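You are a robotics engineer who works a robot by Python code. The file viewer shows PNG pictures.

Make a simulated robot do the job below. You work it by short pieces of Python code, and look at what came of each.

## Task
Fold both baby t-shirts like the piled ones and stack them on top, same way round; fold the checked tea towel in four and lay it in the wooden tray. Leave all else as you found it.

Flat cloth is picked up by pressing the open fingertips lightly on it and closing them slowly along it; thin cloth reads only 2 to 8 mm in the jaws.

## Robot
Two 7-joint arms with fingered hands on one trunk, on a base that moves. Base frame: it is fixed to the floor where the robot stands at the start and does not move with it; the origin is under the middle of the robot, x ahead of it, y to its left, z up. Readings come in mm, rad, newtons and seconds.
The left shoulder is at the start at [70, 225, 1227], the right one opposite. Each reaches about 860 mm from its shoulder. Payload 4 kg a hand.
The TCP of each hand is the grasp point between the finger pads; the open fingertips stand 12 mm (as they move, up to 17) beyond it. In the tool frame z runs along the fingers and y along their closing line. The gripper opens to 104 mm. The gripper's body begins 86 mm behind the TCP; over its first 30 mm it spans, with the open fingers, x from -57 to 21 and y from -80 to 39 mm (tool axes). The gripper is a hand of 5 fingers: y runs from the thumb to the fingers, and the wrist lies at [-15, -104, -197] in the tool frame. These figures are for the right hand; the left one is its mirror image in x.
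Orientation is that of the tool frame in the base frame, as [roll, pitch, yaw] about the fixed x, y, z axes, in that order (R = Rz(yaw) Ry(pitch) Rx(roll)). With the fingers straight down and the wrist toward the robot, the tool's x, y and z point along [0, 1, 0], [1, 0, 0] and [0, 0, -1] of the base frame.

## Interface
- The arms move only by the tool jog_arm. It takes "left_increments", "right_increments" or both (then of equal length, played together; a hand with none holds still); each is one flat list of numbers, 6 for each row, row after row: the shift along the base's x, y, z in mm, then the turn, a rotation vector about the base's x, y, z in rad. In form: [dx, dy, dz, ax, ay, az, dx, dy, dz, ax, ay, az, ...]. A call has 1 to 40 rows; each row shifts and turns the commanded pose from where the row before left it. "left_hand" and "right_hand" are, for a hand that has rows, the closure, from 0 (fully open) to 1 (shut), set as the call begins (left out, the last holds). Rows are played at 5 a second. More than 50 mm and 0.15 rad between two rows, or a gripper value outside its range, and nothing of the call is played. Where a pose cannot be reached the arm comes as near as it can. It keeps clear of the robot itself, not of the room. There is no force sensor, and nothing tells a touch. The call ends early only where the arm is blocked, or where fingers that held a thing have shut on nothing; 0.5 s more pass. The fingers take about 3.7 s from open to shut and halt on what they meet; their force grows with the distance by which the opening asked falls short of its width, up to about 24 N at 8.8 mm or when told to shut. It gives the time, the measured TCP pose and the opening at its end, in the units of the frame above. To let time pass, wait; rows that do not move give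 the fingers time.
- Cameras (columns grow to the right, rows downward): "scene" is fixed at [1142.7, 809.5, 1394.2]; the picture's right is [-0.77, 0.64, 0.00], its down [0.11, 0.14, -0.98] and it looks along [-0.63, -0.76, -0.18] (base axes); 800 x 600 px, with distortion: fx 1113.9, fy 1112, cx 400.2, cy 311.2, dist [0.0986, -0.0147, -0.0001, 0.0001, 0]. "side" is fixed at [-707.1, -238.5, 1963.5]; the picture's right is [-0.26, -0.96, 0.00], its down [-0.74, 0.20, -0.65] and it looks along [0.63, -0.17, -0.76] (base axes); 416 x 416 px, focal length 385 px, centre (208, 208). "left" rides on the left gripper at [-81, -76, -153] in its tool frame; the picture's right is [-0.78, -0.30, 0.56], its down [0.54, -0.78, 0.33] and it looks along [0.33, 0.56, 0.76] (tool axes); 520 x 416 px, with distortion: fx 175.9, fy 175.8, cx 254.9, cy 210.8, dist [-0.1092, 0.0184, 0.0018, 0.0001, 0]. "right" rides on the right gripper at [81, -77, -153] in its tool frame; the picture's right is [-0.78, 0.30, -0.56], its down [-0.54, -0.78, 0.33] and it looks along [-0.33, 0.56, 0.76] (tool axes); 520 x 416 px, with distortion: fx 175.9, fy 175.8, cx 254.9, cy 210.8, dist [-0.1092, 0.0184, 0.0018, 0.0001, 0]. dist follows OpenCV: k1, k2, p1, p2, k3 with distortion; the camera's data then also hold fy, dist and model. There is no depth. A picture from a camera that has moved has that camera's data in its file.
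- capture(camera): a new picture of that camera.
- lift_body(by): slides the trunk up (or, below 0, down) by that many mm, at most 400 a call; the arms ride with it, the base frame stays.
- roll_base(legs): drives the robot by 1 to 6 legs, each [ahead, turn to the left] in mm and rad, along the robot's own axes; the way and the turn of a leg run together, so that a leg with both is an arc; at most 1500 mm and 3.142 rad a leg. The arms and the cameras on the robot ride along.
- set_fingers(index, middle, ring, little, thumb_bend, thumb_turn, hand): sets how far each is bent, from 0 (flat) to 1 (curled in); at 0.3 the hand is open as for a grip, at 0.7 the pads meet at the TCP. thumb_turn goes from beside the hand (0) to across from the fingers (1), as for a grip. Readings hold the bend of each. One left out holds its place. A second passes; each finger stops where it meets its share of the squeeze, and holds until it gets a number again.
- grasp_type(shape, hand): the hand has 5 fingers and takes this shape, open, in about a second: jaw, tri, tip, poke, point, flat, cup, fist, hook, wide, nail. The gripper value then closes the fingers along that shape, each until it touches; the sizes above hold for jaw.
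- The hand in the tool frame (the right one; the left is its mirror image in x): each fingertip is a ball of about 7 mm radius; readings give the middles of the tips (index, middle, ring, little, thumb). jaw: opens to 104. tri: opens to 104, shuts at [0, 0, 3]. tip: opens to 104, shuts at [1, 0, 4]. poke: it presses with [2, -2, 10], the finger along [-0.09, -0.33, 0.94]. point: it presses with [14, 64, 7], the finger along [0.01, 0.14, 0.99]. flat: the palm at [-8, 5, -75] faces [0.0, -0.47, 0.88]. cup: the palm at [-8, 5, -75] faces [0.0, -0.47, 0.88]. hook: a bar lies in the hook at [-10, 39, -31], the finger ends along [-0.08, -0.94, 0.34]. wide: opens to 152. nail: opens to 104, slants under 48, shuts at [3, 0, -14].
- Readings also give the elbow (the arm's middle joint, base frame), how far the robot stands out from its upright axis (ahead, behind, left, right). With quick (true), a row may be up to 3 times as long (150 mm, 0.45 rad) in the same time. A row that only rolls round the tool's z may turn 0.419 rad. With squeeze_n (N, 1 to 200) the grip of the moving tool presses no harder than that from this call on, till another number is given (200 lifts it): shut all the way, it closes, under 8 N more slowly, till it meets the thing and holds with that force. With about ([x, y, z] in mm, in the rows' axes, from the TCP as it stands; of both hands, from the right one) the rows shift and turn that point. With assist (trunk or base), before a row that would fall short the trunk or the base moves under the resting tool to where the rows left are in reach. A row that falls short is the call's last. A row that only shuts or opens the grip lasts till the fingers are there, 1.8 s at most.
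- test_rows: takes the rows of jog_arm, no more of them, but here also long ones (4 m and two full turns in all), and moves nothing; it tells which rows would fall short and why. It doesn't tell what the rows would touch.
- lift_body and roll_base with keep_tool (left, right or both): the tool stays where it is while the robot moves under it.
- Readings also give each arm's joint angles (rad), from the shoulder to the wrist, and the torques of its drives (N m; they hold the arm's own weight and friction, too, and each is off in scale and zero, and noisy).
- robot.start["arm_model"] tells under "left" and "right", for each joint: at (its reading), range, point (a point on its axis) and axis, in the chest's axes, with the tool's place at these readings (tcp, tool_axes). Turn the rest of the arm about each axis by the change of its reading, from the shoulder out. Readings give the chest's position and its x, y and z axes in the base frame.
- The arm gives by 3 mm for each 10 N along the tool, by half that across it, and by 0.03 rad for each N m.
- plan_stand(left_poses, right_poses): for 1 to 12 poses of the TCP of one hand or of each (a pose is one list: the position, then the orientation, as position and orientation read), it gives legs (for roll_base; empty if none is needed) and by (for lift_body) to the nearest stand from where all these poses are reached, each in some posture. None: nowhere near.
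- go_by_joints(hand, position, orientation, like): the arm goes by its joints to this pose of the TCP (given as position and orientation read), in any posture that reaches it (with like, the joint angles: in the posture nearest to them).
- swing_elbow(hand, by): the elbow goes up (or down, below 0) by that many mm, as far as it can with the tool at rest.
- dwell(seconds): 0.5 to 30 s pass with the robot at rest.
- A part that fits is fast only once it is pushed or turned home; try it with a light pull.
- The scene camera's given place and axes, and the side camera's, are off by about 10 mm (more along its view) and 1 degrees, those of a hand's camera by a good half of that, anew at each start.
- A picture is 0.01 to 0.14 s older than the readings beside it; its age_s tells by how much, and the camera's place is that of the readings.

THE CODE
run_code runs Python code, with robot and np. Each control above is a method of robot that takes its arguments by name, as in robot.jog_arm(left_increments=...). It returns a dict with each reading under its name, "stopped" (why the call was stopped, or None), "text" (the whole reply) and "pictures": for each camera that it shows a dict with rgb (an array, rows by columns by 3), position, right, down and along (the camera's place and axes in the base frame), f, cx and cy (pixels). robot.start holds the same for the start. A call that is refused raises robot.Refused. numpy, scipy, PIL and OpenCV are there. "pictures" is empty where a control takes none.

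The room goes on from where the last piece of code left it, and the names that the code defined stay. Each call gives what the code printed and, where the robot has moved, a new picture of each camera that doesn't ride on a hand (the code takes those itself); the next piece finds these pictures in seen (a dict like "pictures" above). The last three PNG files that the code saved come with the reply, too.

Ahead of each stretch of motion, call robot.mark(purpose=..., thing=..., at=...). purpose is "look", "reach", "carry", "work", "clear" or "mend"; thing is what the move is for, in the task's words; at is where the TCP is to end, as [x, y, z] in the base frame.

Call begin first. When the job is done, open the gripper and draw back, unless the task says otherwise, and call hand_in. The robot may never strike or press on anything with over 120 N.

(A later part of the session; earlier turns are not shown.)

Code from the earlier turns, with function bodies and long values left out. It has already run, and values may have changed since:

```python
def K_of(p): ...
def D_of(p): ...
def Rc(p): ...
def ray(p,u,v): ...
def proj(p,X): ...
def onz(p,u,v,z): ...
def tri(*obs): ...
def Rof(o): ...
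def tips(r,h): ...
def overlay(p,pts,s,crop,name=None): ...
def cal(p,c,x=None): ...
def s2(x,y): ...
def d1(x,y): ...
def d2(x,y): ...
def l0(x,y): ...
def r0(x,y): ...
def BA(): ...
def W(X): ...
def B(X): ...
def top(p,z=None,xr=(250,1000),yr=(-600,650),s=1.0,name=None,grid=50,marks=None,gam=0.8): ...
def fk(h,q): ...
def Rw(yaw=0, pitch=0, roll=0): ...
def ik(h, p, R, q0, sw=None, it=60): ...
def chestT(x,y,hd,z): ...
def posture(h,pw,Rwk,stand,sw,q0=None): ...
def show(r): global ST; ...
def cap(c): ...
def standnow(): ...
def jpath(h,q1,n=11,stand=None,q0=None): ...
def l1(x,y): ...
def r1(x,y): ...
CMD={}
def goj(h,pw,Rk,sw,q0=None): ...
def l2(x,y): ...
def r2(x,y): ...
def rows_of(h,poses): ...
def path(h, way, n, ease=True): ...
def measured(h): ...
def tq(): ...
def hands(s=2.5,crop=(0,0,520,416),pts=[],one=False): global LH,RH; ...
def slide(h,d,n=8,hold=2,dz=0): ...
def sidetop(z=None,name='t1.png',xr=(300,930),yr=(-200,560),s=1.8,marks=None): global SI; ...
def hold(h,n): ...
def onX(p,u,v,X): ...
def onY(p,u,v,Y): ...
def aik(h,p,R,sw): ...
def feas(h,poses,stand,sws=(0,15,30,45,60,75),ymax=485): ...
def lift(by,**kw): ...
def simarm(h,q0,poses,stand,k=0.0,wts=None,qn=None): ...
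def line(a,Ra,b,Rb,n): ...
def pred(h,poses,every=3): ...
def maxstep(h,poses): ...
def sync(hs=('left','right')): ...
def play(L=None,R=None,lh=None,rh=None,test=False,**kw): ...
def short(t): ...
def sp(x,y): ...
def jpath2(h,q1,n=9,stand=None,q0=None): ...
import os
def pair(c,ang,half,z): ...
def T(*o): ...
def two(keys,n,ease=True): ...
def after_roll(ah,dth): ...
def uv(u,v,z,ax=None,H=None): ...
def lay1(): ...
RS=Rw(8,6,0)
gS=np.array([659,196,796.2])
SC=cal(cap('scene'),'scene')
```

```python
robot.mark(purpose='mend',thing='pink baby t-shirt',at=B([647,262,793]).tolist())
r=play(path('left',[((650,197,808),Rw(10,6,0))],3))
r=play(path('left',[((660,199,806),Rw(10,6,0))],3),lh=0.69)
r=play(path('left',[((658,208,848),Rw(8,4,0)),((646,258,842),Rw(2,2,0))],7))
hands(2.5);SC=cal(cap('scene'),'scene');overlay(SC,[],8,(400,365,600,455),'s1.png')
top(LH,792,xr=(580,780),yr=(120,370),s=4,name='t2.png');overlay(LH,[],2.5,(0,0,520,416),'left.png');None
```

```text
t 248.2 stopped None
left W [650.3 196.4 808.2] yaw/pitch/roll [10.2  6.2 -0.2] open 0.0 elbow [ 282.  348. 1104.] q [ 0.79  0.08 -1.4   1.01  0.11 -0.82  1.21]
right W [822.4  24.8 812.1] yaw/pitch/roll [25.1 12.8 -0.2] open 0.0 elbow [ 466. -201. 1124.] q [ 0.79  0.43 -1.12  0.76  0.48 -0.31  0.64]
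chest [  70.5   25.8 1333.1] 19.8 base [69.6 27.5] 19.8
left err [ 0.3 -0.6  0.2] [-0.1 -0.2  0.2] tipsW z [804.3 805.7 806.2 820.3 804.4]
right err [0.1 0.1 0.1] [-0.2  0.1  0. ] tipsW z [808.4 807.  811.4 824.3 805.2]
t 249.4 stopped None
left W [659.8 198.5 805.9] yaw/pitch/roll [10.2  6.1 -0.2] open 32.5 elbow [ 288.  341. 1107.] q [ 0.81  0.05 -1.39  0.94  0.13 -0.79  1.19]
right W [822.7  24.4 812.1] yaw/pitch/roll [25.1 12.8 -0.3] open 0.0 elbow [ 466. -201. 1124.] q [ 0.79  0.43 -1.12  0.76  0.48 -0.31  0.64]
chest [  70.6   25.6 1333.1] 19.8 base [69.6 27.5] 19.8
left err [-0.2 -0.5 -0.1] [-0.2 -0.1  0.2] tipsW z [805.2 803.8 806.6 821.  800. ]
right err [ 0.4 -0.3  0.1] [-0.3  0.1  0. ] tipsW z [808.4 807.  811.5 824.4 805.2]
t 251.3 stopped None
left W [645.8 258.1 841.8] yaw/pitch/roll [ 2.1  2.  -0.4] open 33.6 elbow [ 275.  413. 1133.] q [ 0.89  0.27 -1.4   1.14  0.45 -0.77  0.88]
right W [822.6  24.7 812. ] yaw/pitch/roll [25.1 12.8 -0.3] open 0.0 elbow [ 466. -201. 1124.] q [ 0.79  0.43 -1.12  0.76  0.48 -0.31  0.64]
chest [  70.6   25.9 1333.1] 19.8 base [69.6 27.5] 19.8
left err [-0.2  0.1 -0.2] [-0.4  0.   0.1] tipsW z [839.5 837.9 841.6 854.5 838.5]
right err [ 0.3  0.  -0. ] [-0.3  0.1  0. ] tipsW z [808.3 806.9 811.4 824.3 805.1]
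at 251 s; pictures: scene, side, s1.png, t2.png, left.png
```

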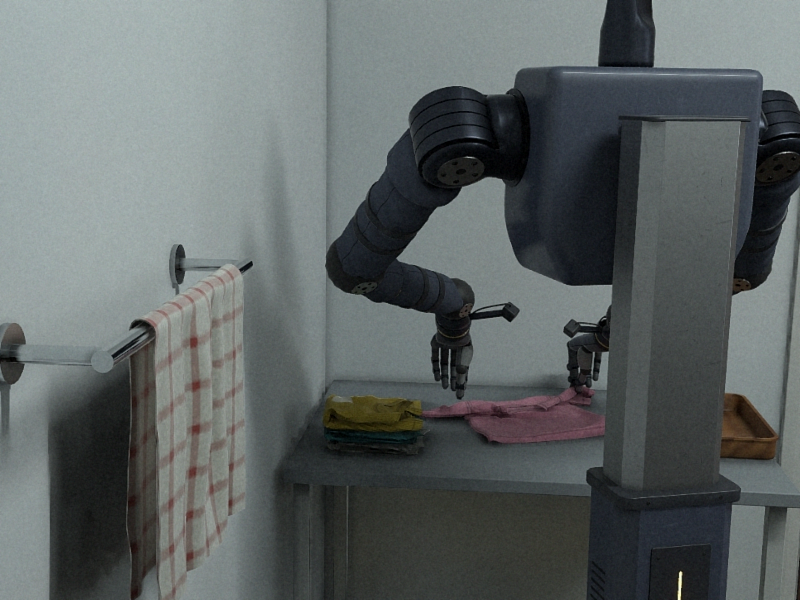

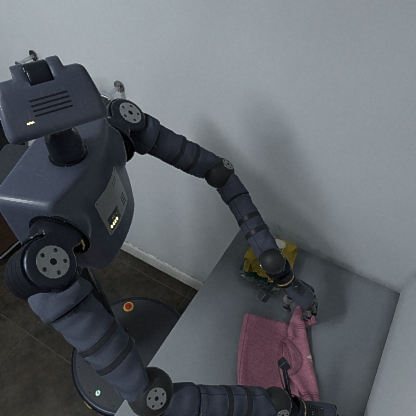

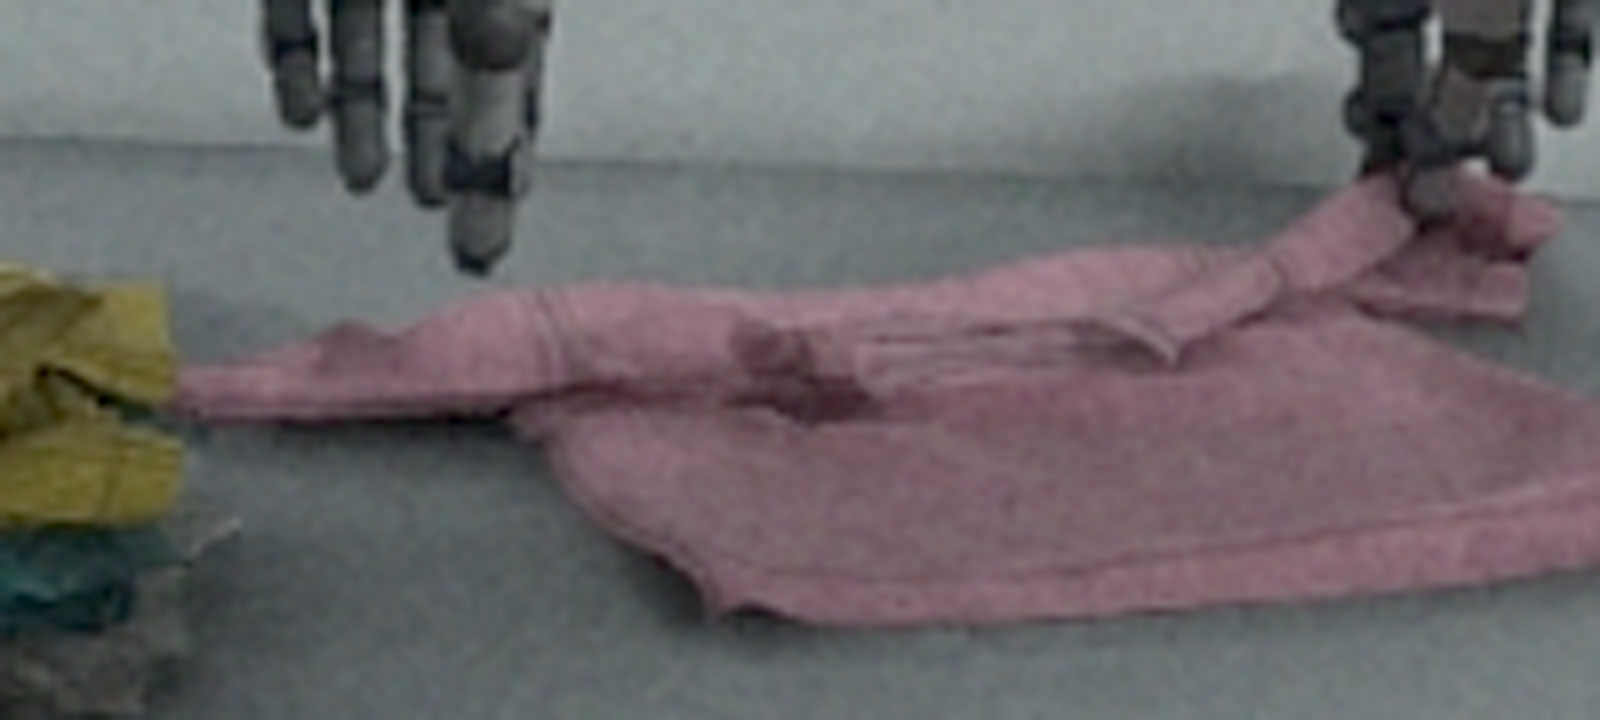

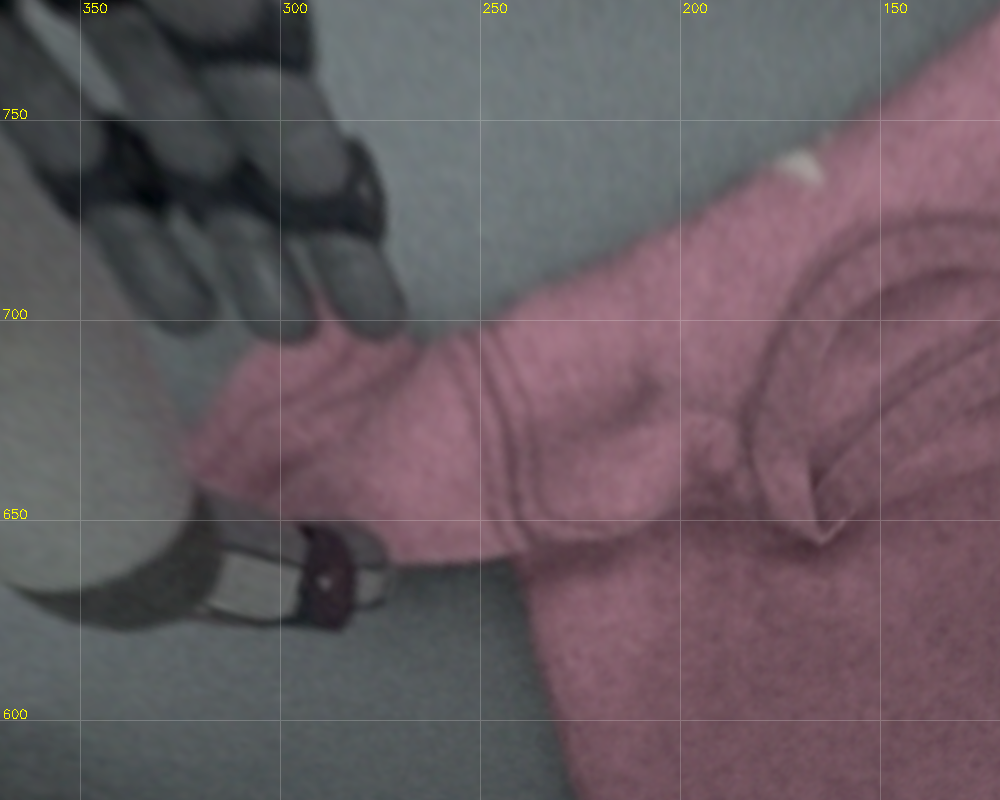

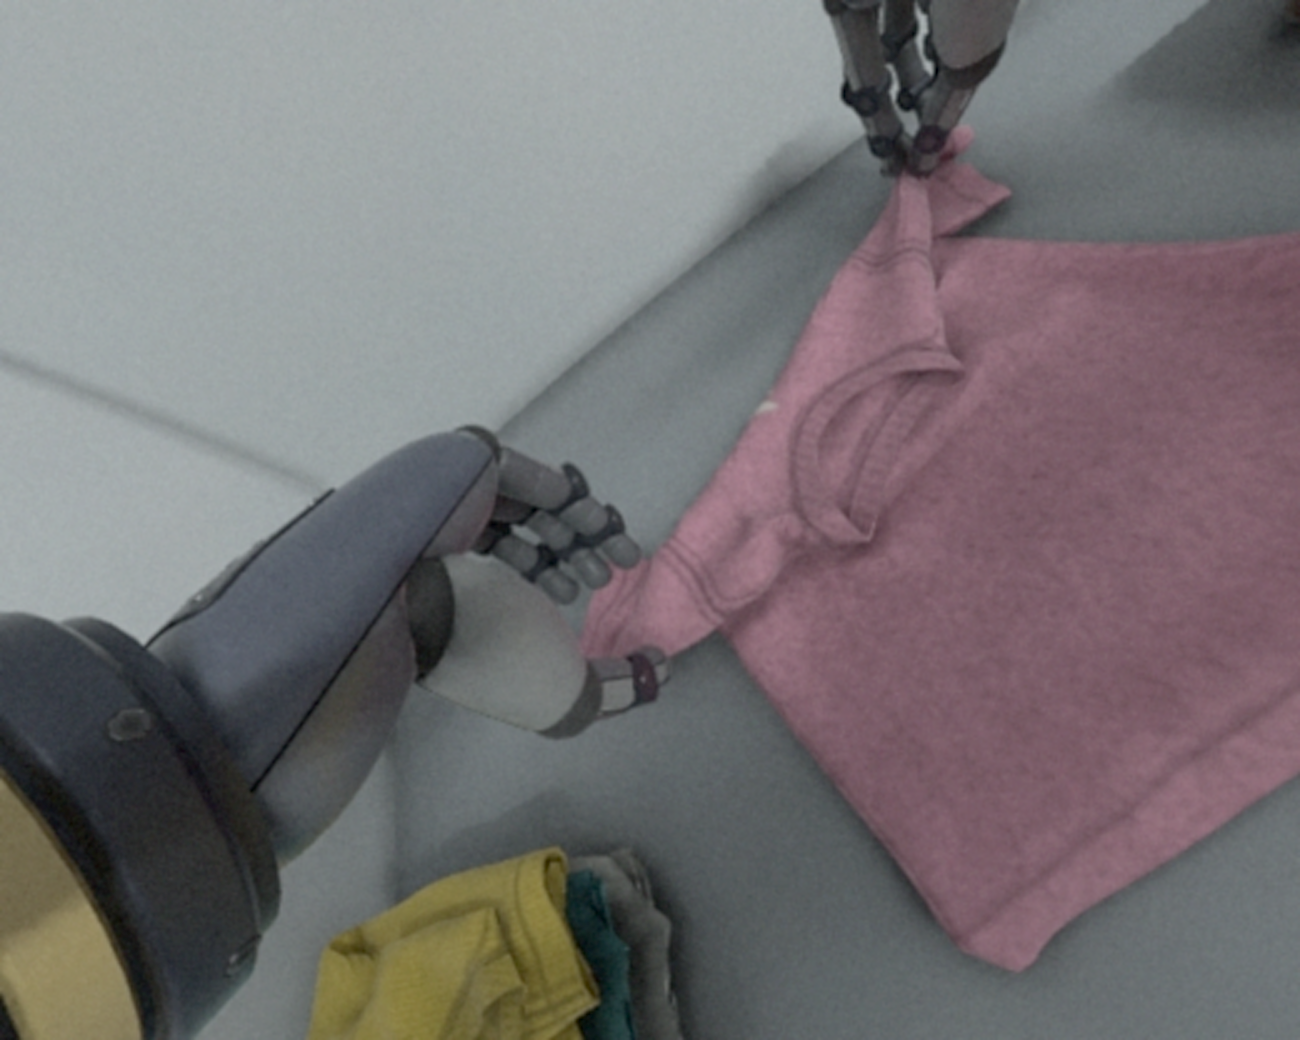

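```python
RS=Rw(2,3,5);gS=np.array([646,266,793.])
r=play(path('left',[(gS+[0,0,20],RS),(gS,RS)],5))
r=play(slide('left',18,8,2,dz=0.5),lh=1.0)
robot.mark(purpose='work',thing='pink baby t-shirt',at=B([745,305,806]).tolist())
r=play(path('left',[((676,274,838),Rw(8,8,2))],4))
hands(3,crop=(150,100,430,350),one=False);SC=cal(cap('scene'),'scene');overlay(SC,[],8,(400,365,600,455),'s1.png');overlay(LH,[],2.5,(0,0,520,416),'left.png');None
```

```text
t 252.8 stopped None
left W [646.2 265.7 794.9] yaw/pitch/roll [1.9 3.  4.6] open 33.6 elbow [ 279.  384. 1119.] q [ 0.85  0.19 -1.44  0.96  0.31 -0.68  0.94]
right W [822.2  24.4 812.4] yaw/pitch/roll [25.1 12.8 -0.3] open 0.0 elbow [ 465. -200. 1125.] q [ 0.79  0.43 -1.12  0.76  0.48 -0.31  0.64]
chest [  69.9   25.6 1333.7] 19.8 base [69.6 27.5] 19.8
left err [ 0.2 -0.3  1.9] [-0.4 -0.  -0.1] tipsW z [792.9 792.4 797.6 811.7 791.1]
right err [-0.1 -0.3  0.4] [-0.3  0.1  0. ] tipsW z [808.7 807.3 811.8 824.7 805.5]
t 255.2 stopped None
left W [663.2 265.7 795.8] yaw/pitch/roll [1.9 3.3 4.9] open 0.0 elbow [ 291.  369. 1123.] q [ 0.87  0.13 -1.44  0.86  0.35 -0.64  0.9 ]
right W [822.1  24.2 812.6] yaw/pitch/roll [25.1 12.8 -0.3] open 0.0 elbow [ 466. -201. 1124.] q [ 0.79  0.43 -1.12  0.76  0.48 -0.31  0.64]
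chest [  69.8   25.4 1333.6] 19.8 base [69.6 27.5] 19.8
left err [-0.8 -1.   2.3] [-0.1 -0.3 -0.1] tipsW z [791.2 792.8 797.6 811.3 792.1]
right err [-0.2 -0.5  0.6] [-0.3  0.1  0. ] tipsW z [808.9 807.5 812.  824.9 805.7]
t 256.6 stopped None
left W [675.5 274.5 837.9] yaw/pitch/roll [8. 8. 2.] open 0.0 elbow [ 283.  392. 1128.] q [ 0.88  0.2  -1.39  1.02  0.23 -0.74  1.07]
right W [822.7  24.6 812.2] yaw/pitch/roll [25.1 12.8 -0.3] open 0.0 elbow [ 466. -201. 1124.] q [ 0.79  0.43 -1.12  0.76  0.48 -0.31  0.64]
chest [  70.6   25.9 1333.1] 19.8 base [69.6 27.5] 19.8
left err [-0.5  0.5 -0.1] [ 0.  0. -0.] tipsW z [833.9 834.6 838.3 851.4 834.8]
right err [ 0.4 -0.   0.2] [-0.3  0.1  0. ] tipsW z [808.5 807.1 811.6 824.5 805.3]
at 258 s; pictures: scene, side, right.png, s1.png, left.png
```

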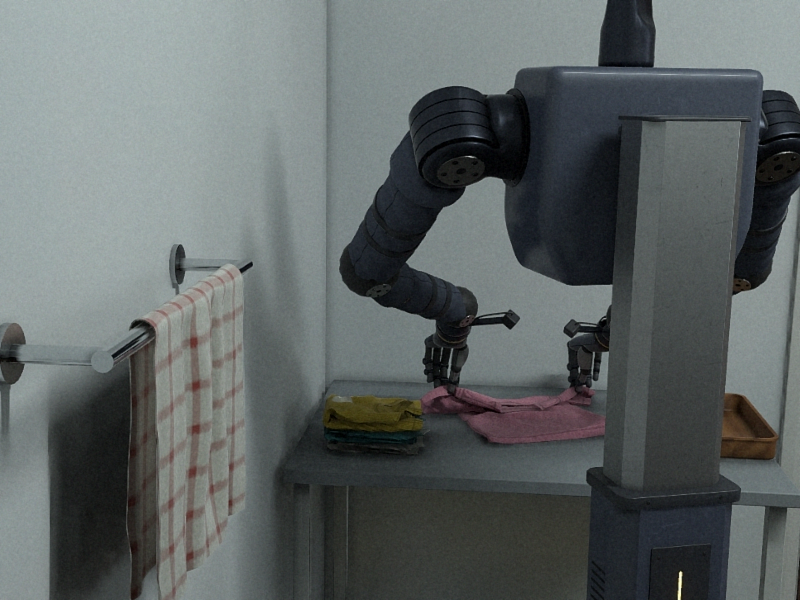

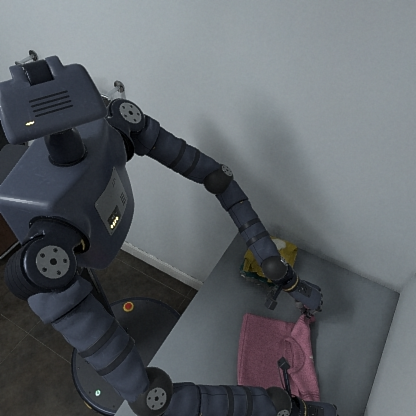

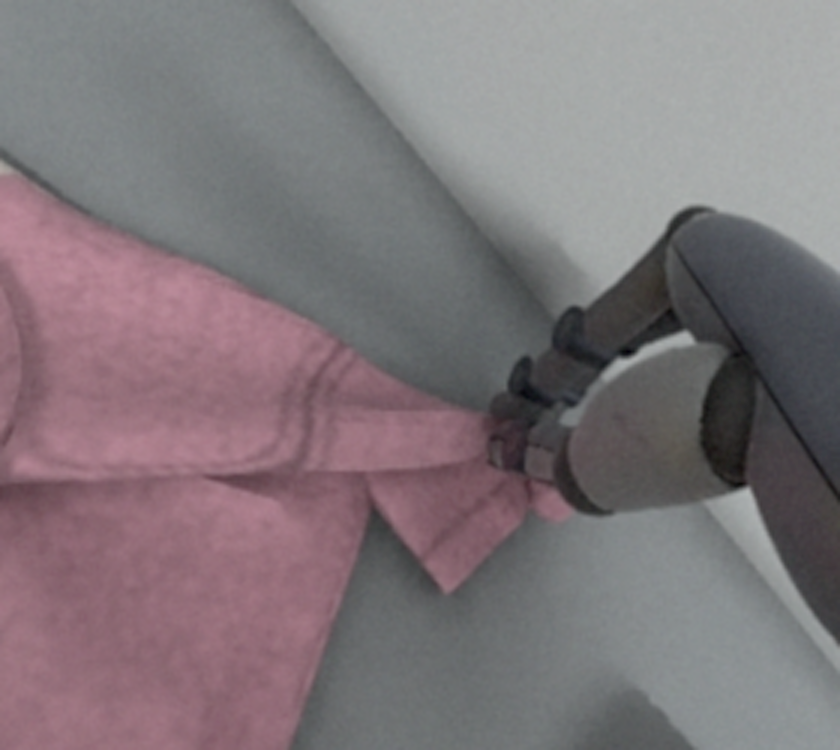

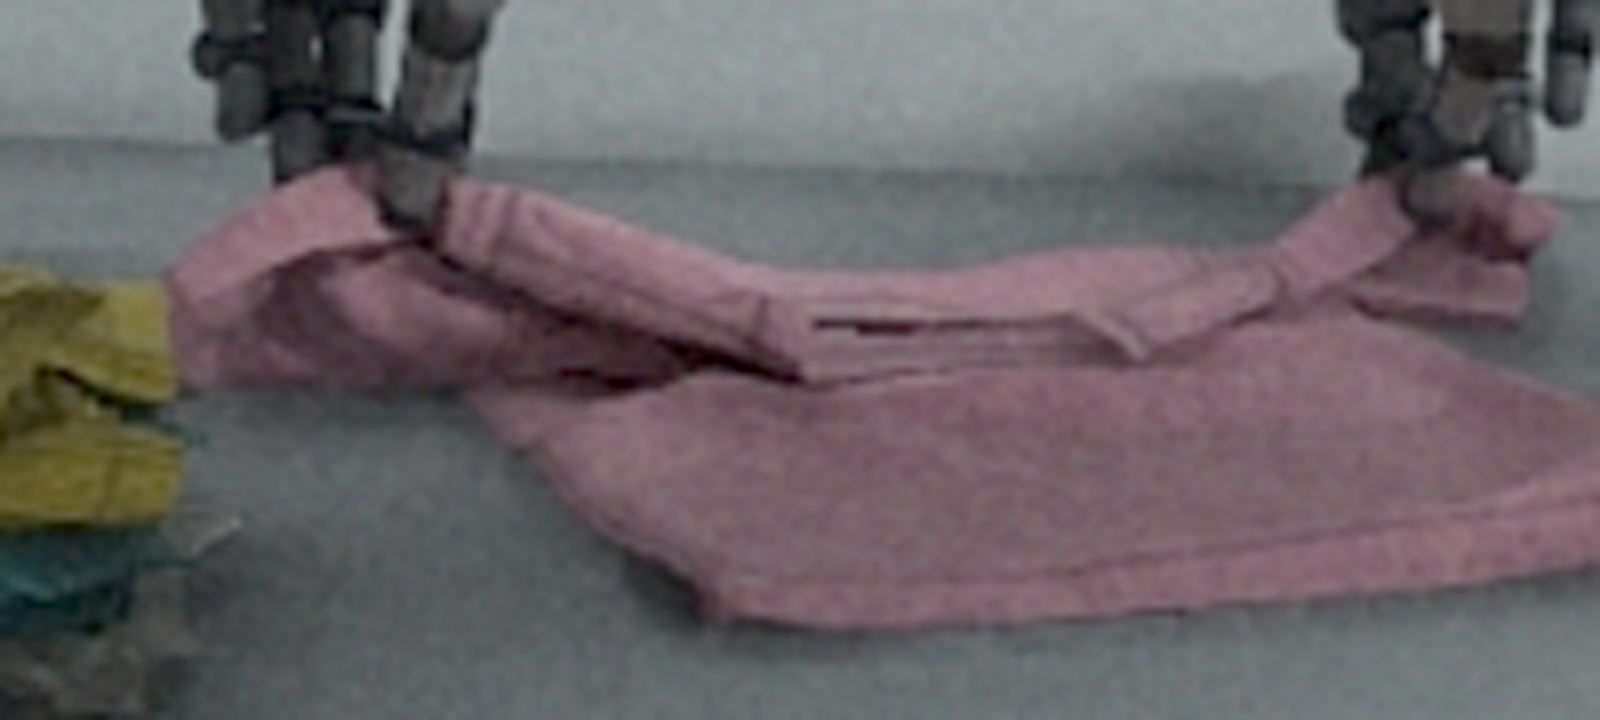

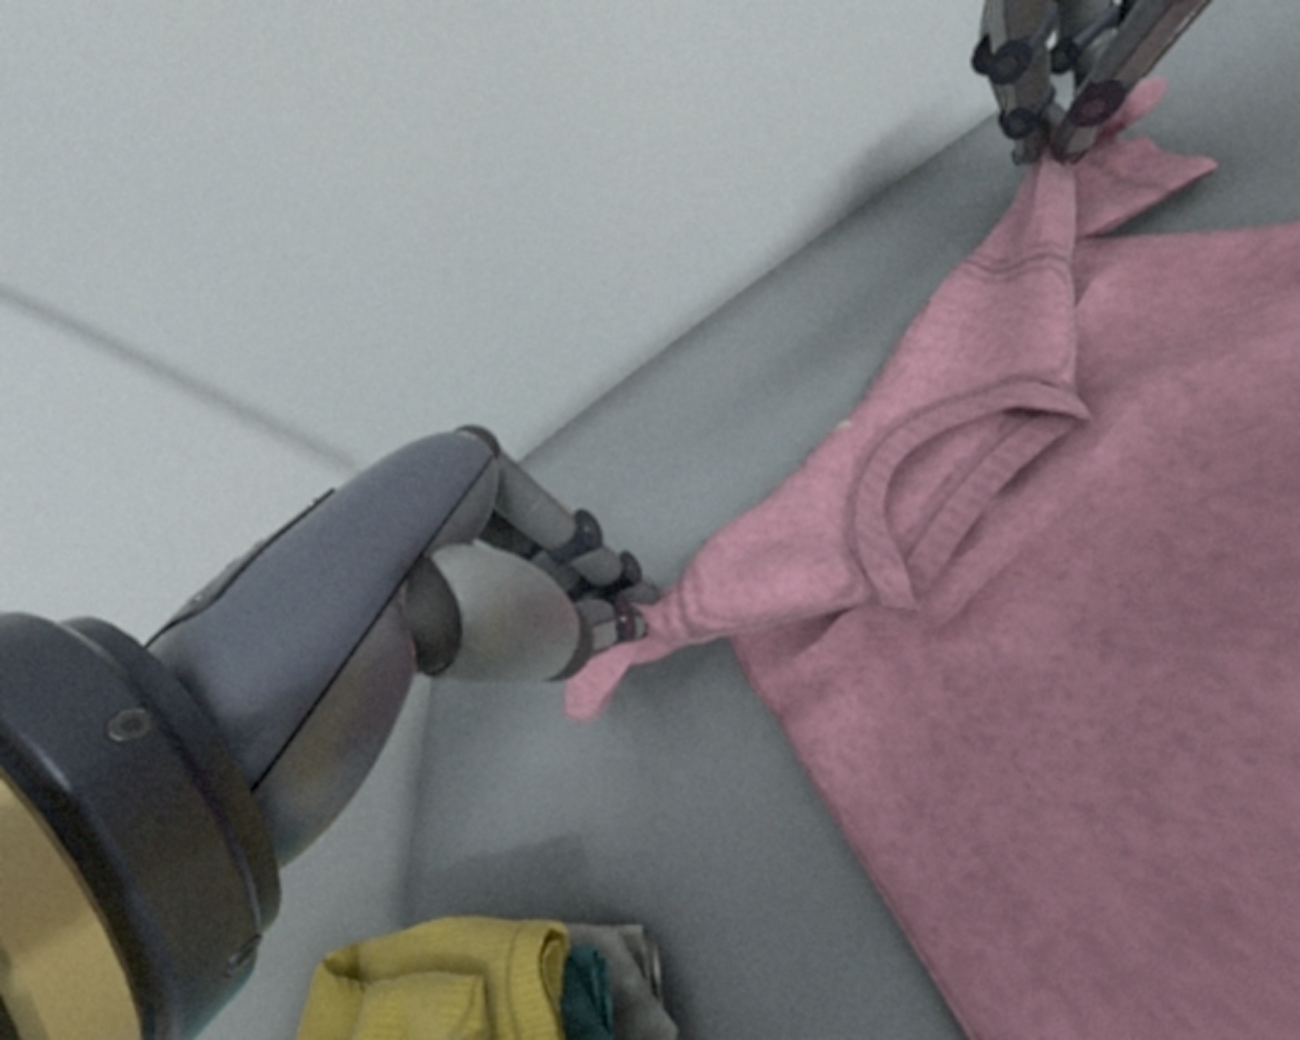

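```python
Lp=path('left',[((700,290,836),Rw(14,10,0)),((722,306,808),Rw(18,8,0))],6)
Rp=path('right',[((826,20,805),Rw(25,10,0))],6)
r=play(Lp,Rp)
r=play([CMD['left']]*2,[CMD['right']]*2,lh=0.66,rh=0.55)
robot.mark(purpose='reach',thing='pink baby t-shirt',at=B([690,135,812]).tolist())
Lp=path('left',[((722,308,850),Rw(18,8,0)),((660,345,900),Rw(10,10,-10))],10)
Rp=path('right',[((824,22,850),Rw(25,12,0)),((740,95,875),Rw(28,20,8)),((690,130,860),Rw(30,25,12))],10)
r=play(Lp,Rp)
hands(2.5);SC=cal(cap('scene'),'scene');top(LH,795,xr=(480,900),yr=(-60,380),s=2.5,name='t2.png');None
```

```text
t 261.6 stopped None
left W [721.2 306.  807.8] yaw/pitch/roll [18.   8.1 -0.4] open 0.0 elbow [ 321.  315. 1138.] q [ 0.92 -0.05 -1.31  0.44  0.25 -0.51  1.08]
right W [826.2  19.9 805.8] yaw/pitch/roll [25.1 10.1 -0.1] open 0.0 elbow [ 475. -190. 1134.] q [ 0.85  0.41 -1.22  0.67  0.7  -0.3   0.52]
chest [  70.4   26.1 1333.1] 19.8 base [69.6 27.5] 19.8
left err [-0.8  0.  -0.2] [-0.3 -0.2 -0.1] tipsW z [803.9 803.9 807.1 819.5 804.6]
right err [ 0.2 -0.1  0.8] [-0.1 -0.2  0.1] tipsW z [802.  800.5 805.1 818.  799.3]
t 263.0 stopped None
left W [721.5 306.1 807.7] yaw/pitch/roll [18.   8.1 -0.3] open 36.3 elbow [ 322.  315. 1138.] q [ 0.92 -0.06 -1.31  0.43  0.25 -0.5   1.08]
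right W [826.3  19.8 805.2] yaw/pitch/roll [25.1 10.1 -0.1] open 47.5 elbow [ 475. -189. 1134.] q [ 0.85  0.41 -1.22  0.67  0.7  -0.29  0.52]
chest [  70.7   25.7 1333.1] 19.8 base [69.6 27.5] 19.8
left err [-0.5  0.1 -0.3] [-0.2 -0.2 -0.1] tipsW z [807.2 807.4 810.8 823.9 801.2]
right err [ 0.3 -0.2  0.2] [-0.1 -0.2  0.1] tipsW z [805.9 805.7 810.5 822.2 796.8]
t 265.5 stopped None
left W [658.7 345.7 900.3] yaw/pitch/roll [10.2  9.9 -9.9] open 36.3 elbow [ 235.  474. 1151.] q [ 0.9   0.5  -1.29  1.28  0.5  -0.62  0.96]
right W [690.2 130.2 860.1] yaw/pitch/roll [30.1 25.3 11.9] open 47.5 elbow [ 384. -246. 1063.] q [ 0.41  0.47 -0.84  1.38 -0.04 -0.36  0.96]
chest [  70.2   26.1 1333. ] 19.8 base [69.6 27.5] 19.8
left err [-1.3  0.7  0.3] [0.1 0.1 0.2] tipsW z [901.6 899.1 899.7 910.1 893.1]
right err [0.2 0.2 0.1] [ 0.1 -0.3  0.1] tipsW z [869.9 866.4 867.9 876.4 843.8]
at 265 s; pictures: scene, side, left.png, right.png, t2.png
```

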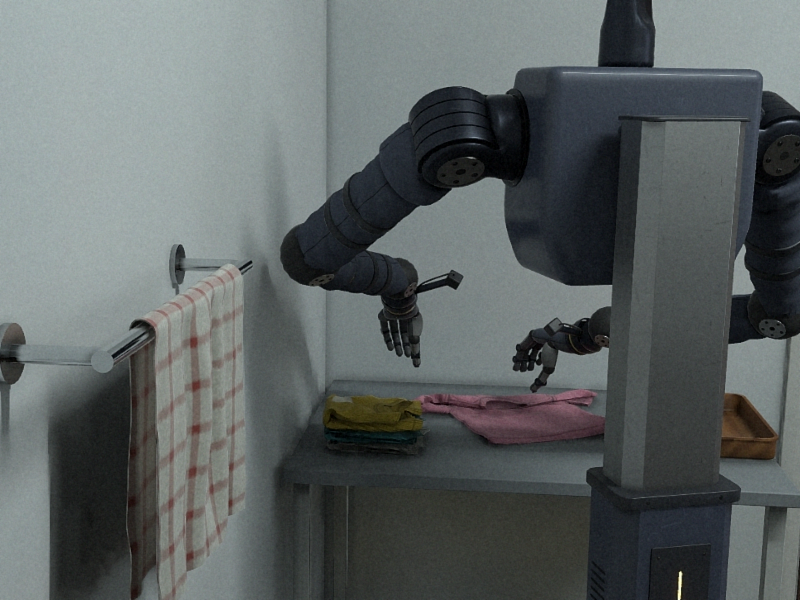

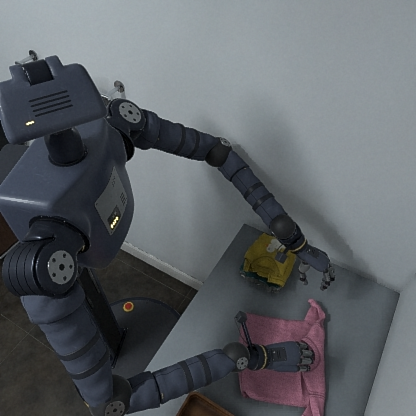

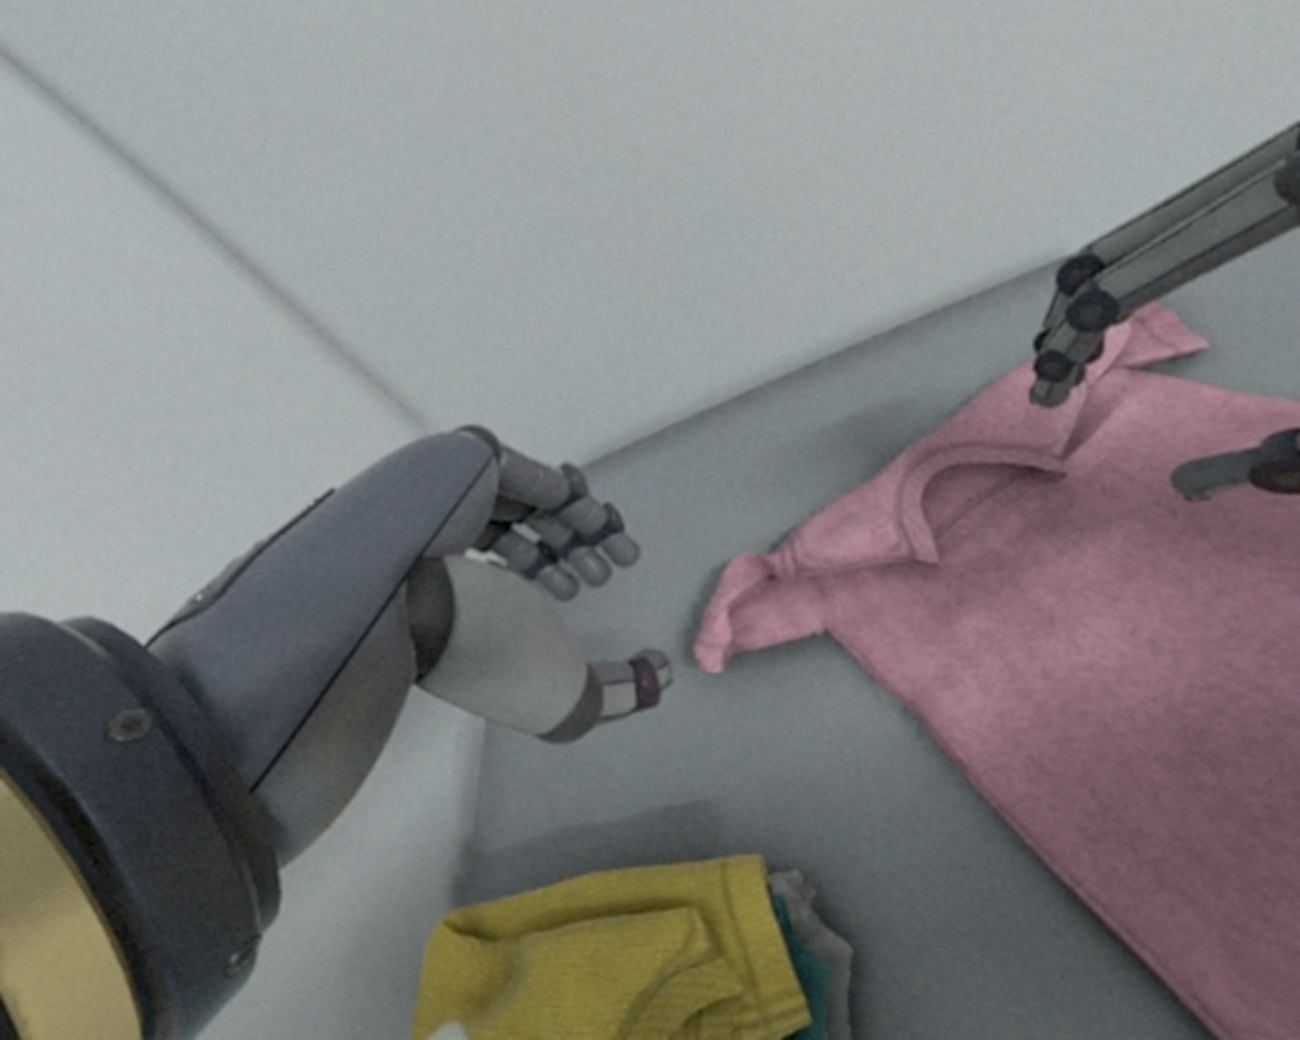

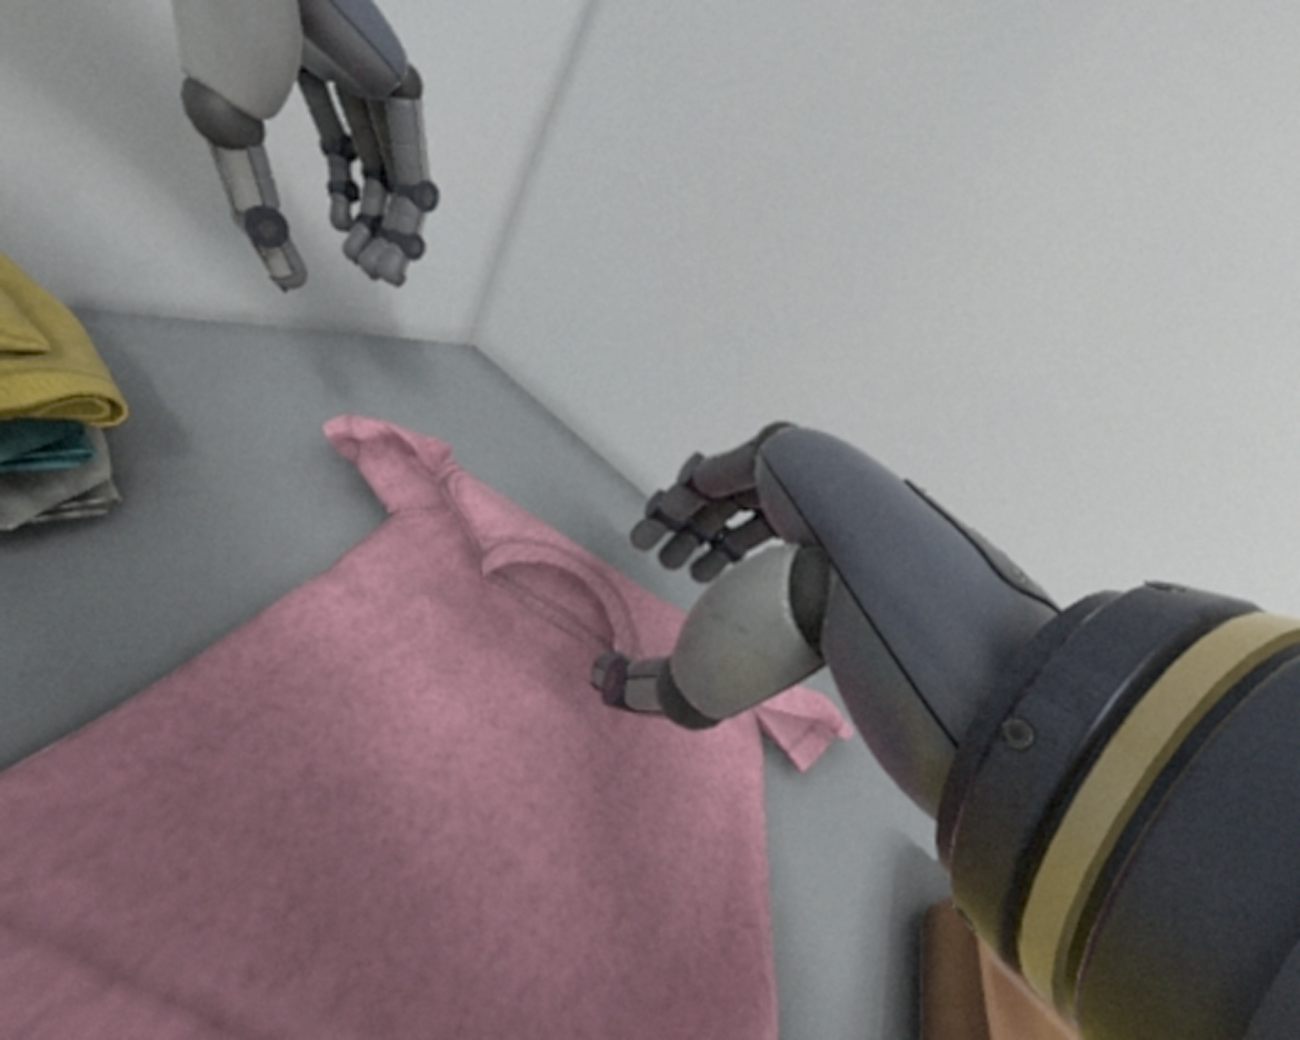

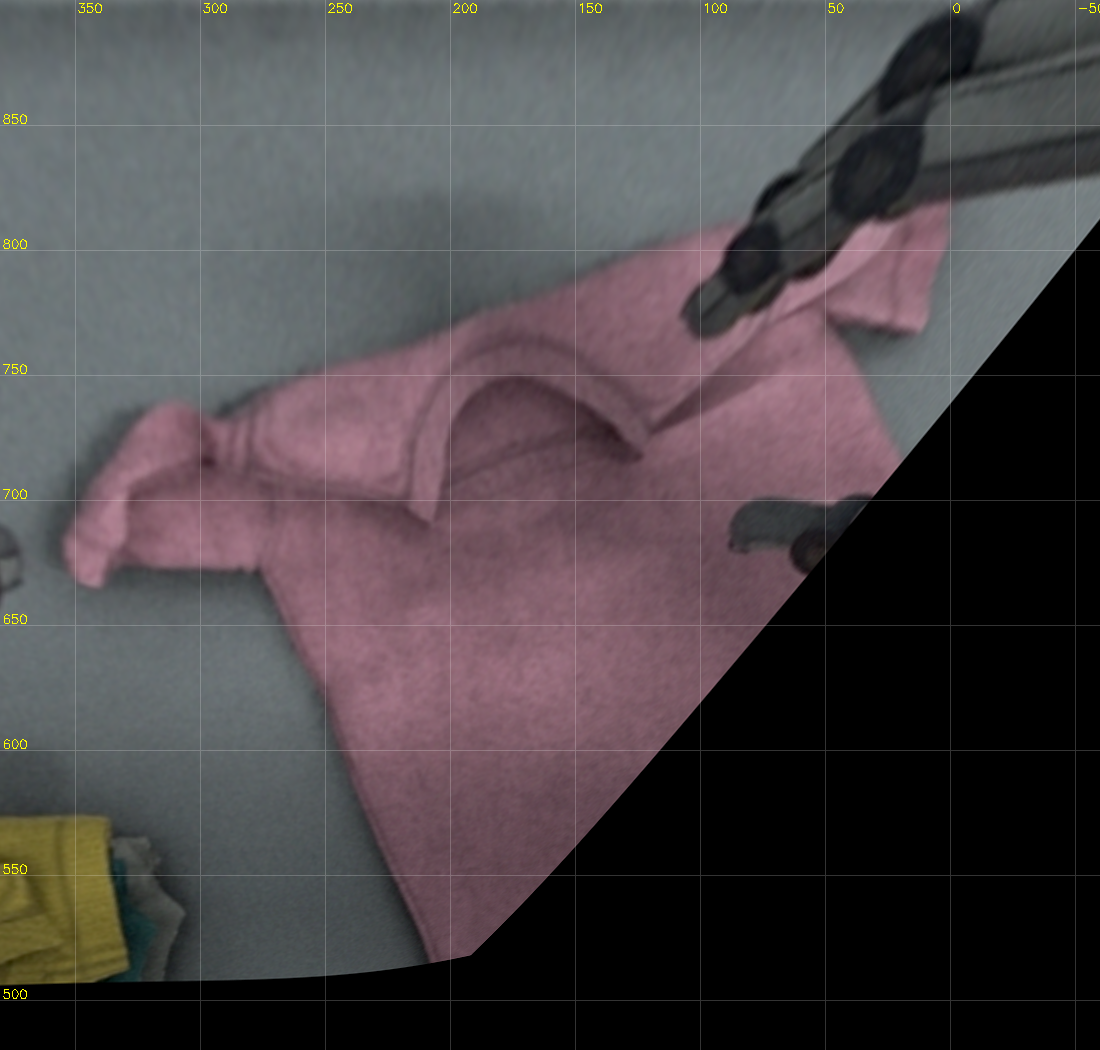

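```python
robot.mark(purpose='work',thing='pink baby t-shirt',at=B([858,212,813]).tolist())
RSw=Rw(22,25,8)
Lp=path('left',[((600,300,935),Rw(15,15,-5))],4)
r=play(Lp,path('right',[((716,166,859),RSw)],4))
r=robot.swing_elbow(hand='left',by=-50);show(r)
r=lift(-45)
print('thumb',W(tips(r,'right'))[4].round(1))
if W(r['left_elbow'])[1]<455:
    r=robot.roll_base(legs=[[68,0]]);show(r);sync()
    print('thumb',W(tips(r,'right'))[4].round(1))
hands(2.5)
```

```text
t 266.8 stopped None
left W [599.4 300.2 934.8] yaw/pitch/roll [15.  15.  -5.3] open 36.3 elbow [ 197.  479. 1125.] q [ 0.75  0.56 -1.23  1.7   0.08 -1.    1.25]
right W [716.1 166.2 858.9] yaw/pitch/roll [21.9 25.1  8.1] open 47.5 elbow [ 375. -176. 1045.] q [ 0.43  0.25 -0.73  1.25 -0.31 -0.53  1.04]
chest [  70.4   26.3 1332.2] 19.8 base [69.6 27.5] 19.8
left err [-0.6  0.2 -0.2] [-0.3 -0.1 -0.1] tipsW z [937.8 936.6 938.5 950.2 925.4]
right err [ 0.1  0.2 -0.1] [ 0.1 -0.  -0.1] tipsW z [868.2 865.7 868.2 877.7 842.7]
t 267.8 stopped None
left W [599.6 300.  934.8] yaw/pitch/roll [14.9 14.9 -5.2] open 36.3 elbow [ 170.  434. 1073.] q [ 0.52  0.44 -0.89  1.7   0.04 -1.01  0.94]
right W [715.4 165.5 859.3] yaw/pitch/roll [21.9 25.1  8.1] open 47.5 elbow [ 374. -177. 1045.] q [ 0.43  0.25 -0.73  1.26 -0.31 -0.53  1.04]
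chest [  70.3   25.6 1332.6] 19.8 base [69.6 27.5] 19.8
t 269.0 stopped None
left W [599.5 300.5 890.3] yaw/pitch/roll [15.  15.  -5.2] open 36.3 elbow [ 169.  433. 1027.] q [ 0.51  0.44 -0.88  1.7   0.04 -1.01  0.93]
right W [716.1 166.  815. ] yaw/pitch/roll [21.9 25.2  8.1] open 47.5 elbow [ 375. -176. 1000.] q [ 0.43  0.25 -0.73  1.25 -0.31 -0.52  1.04]
chest [  70.3   25.7 1288. ] 19.8 base [69.6 27.5] 19.8
thumb [689.8 155.7 798.7]
t 270.6 stopped None
left W [663.  322.6 889.7] yaw/pitch/roll [14.9 14.9 -5.2] open 36.3 elbow [ 232.  455. 1027.] q [ 0.51  0.43 -0.88  1.7   0.04 -1.01  0.93]
right W [779.5 188.5 814.1] yaw/pitch/roll [21.9 25.1  8.1] open 47.5 elbow [ 438. -154. 1000.] q [ 0.43  0.25 -0.73  1.25 -0.31 -0.52  1.04]
chest [ 133.6   48.2 1288. ] 19.8 base [133.3  49. ] 19.7
thumb [753.1 178.3 797.9]
at 271 s; pictures: scene, side, left.png, right.png
```

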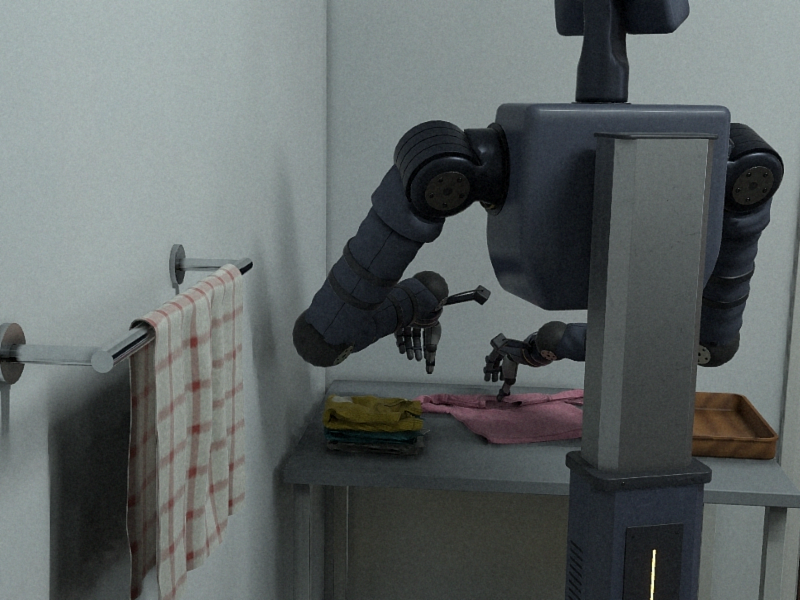

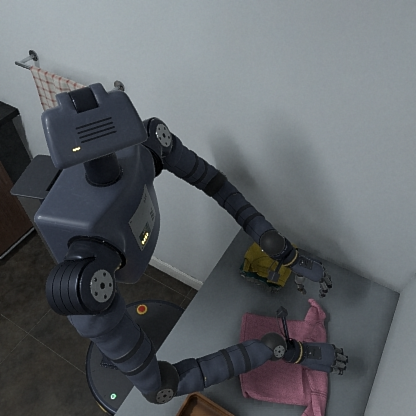

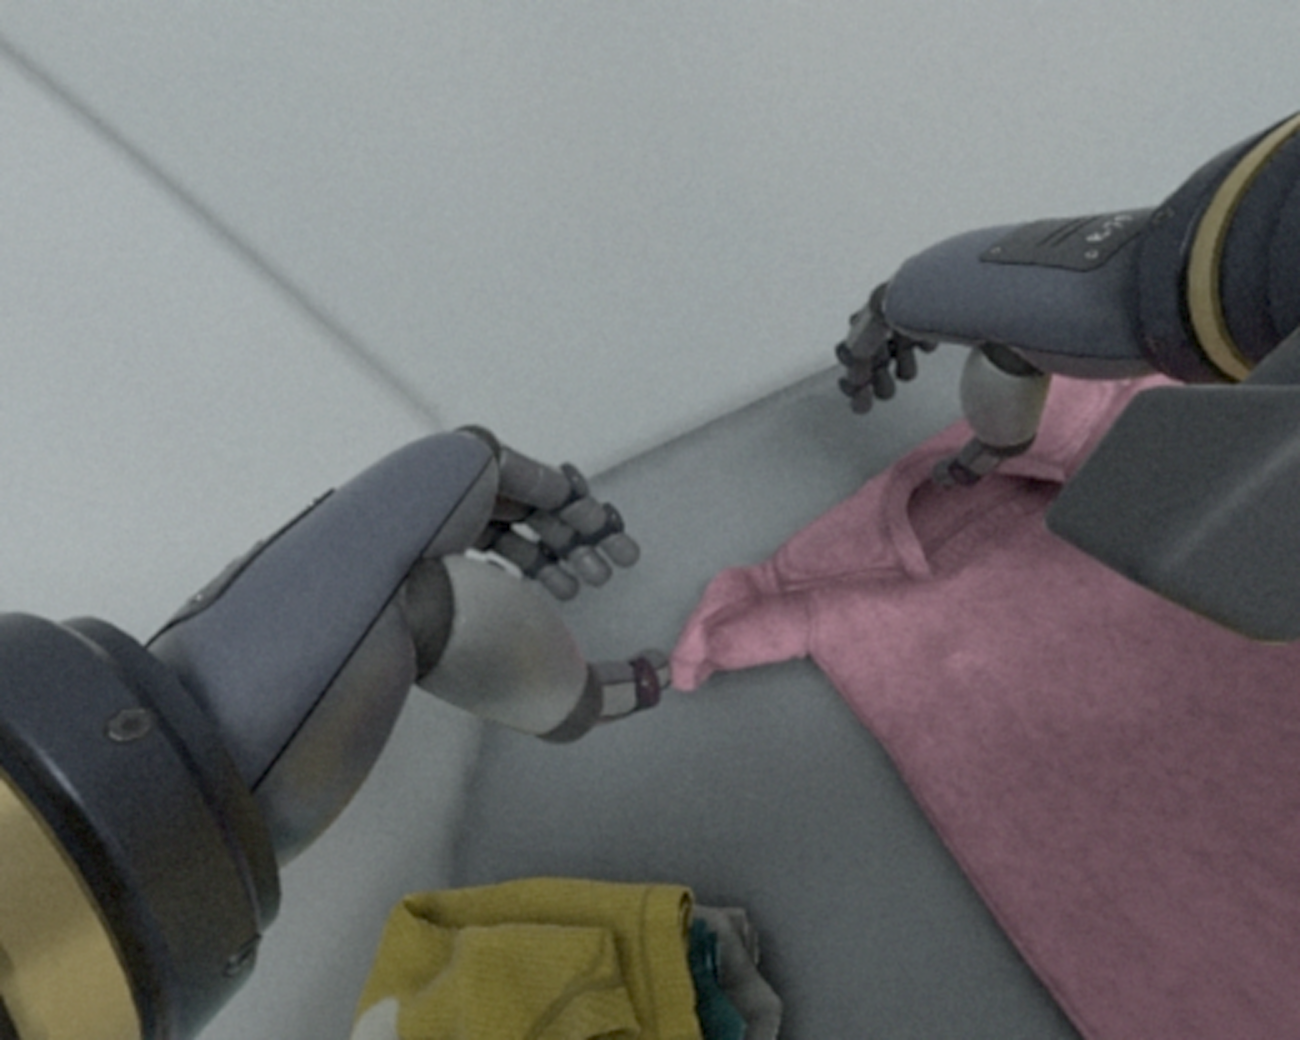

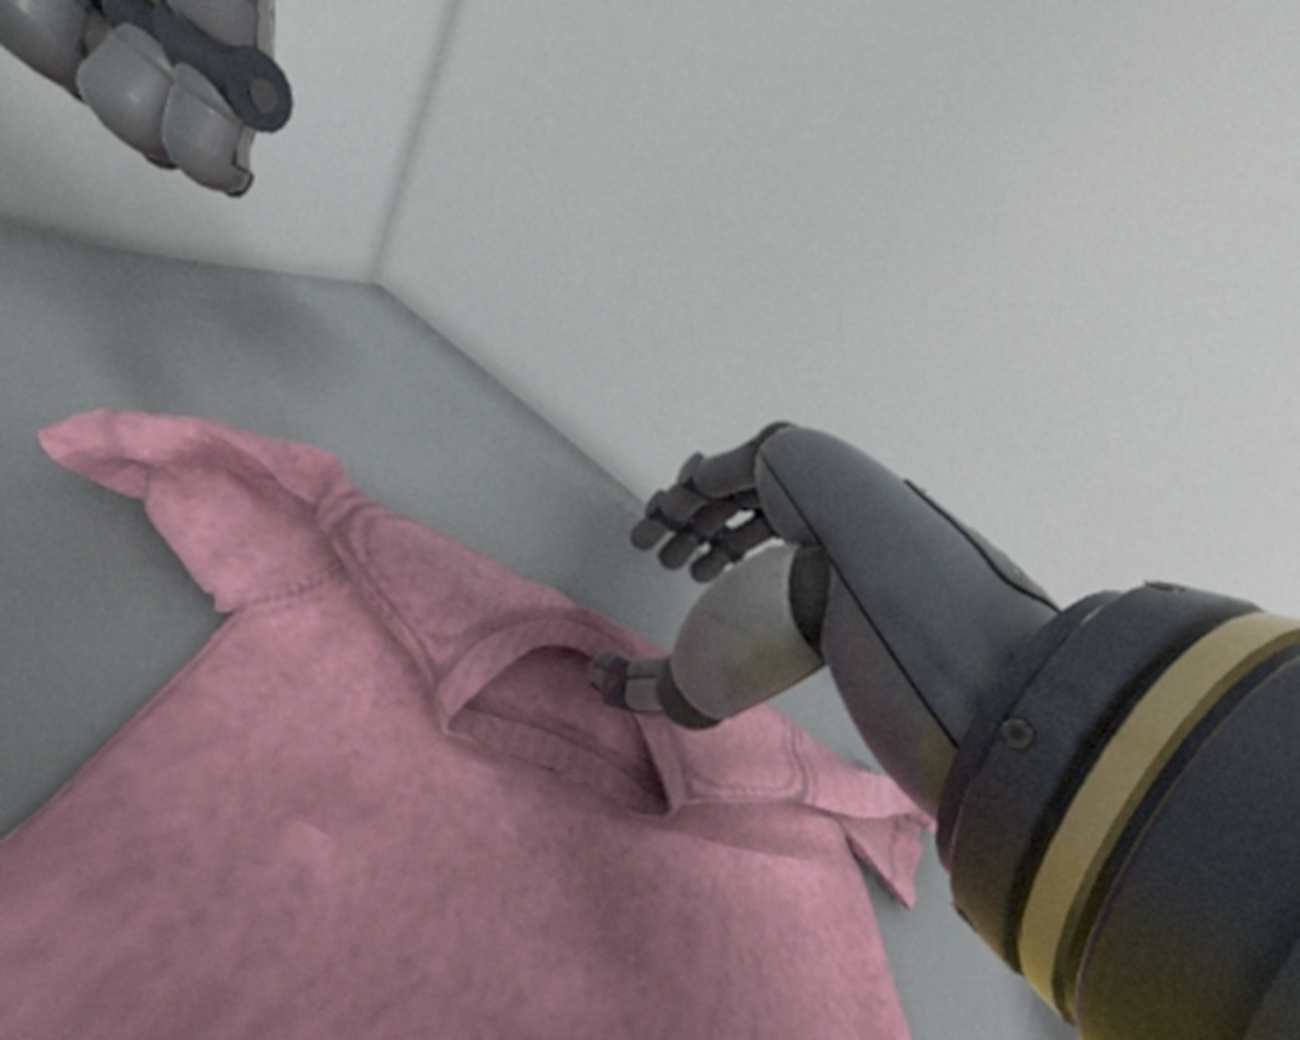

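```python
Rp=path('right',[((805,197,813),RSw),((835,207,815),RSw)],7)
r=play(None,Rp)
hands(2.5)
```

```text
t 272.2 stopped None
left W [662.8 322.7 889.6] yaw/pitch/roll [14.9 14.9 -5.2] open 36.3 elbow [ 232.  455. 1027.] q [ 0.51  0.44 -0.88  1.7   0.04 -1.01  0.94]
right W [834.9 207.3 815.1] yaw/pitch/roll [22.  25.1  8.1] open 47.5 elbow [ 475. -110. 1026.] q [ 0.6   0.16 -0.73  0.96 -0.26 -0.4   1.01]
chest [ 133.9   48.2 1288. ] 19.8 base [133.3  49. ] 19.7
left err [-0.2  0.1 -0.1] [0. 0. 0.] tipsW z [892.5 891.4 893.3 905.  880.3]
right err [-0.1  0.3  0.1] [ 0.1 -0.   0. ] tipsW z [824.4 821.9 824.4 833.9 798.9]
at 272 s; pictures: scene, side, left.png, right.png
```

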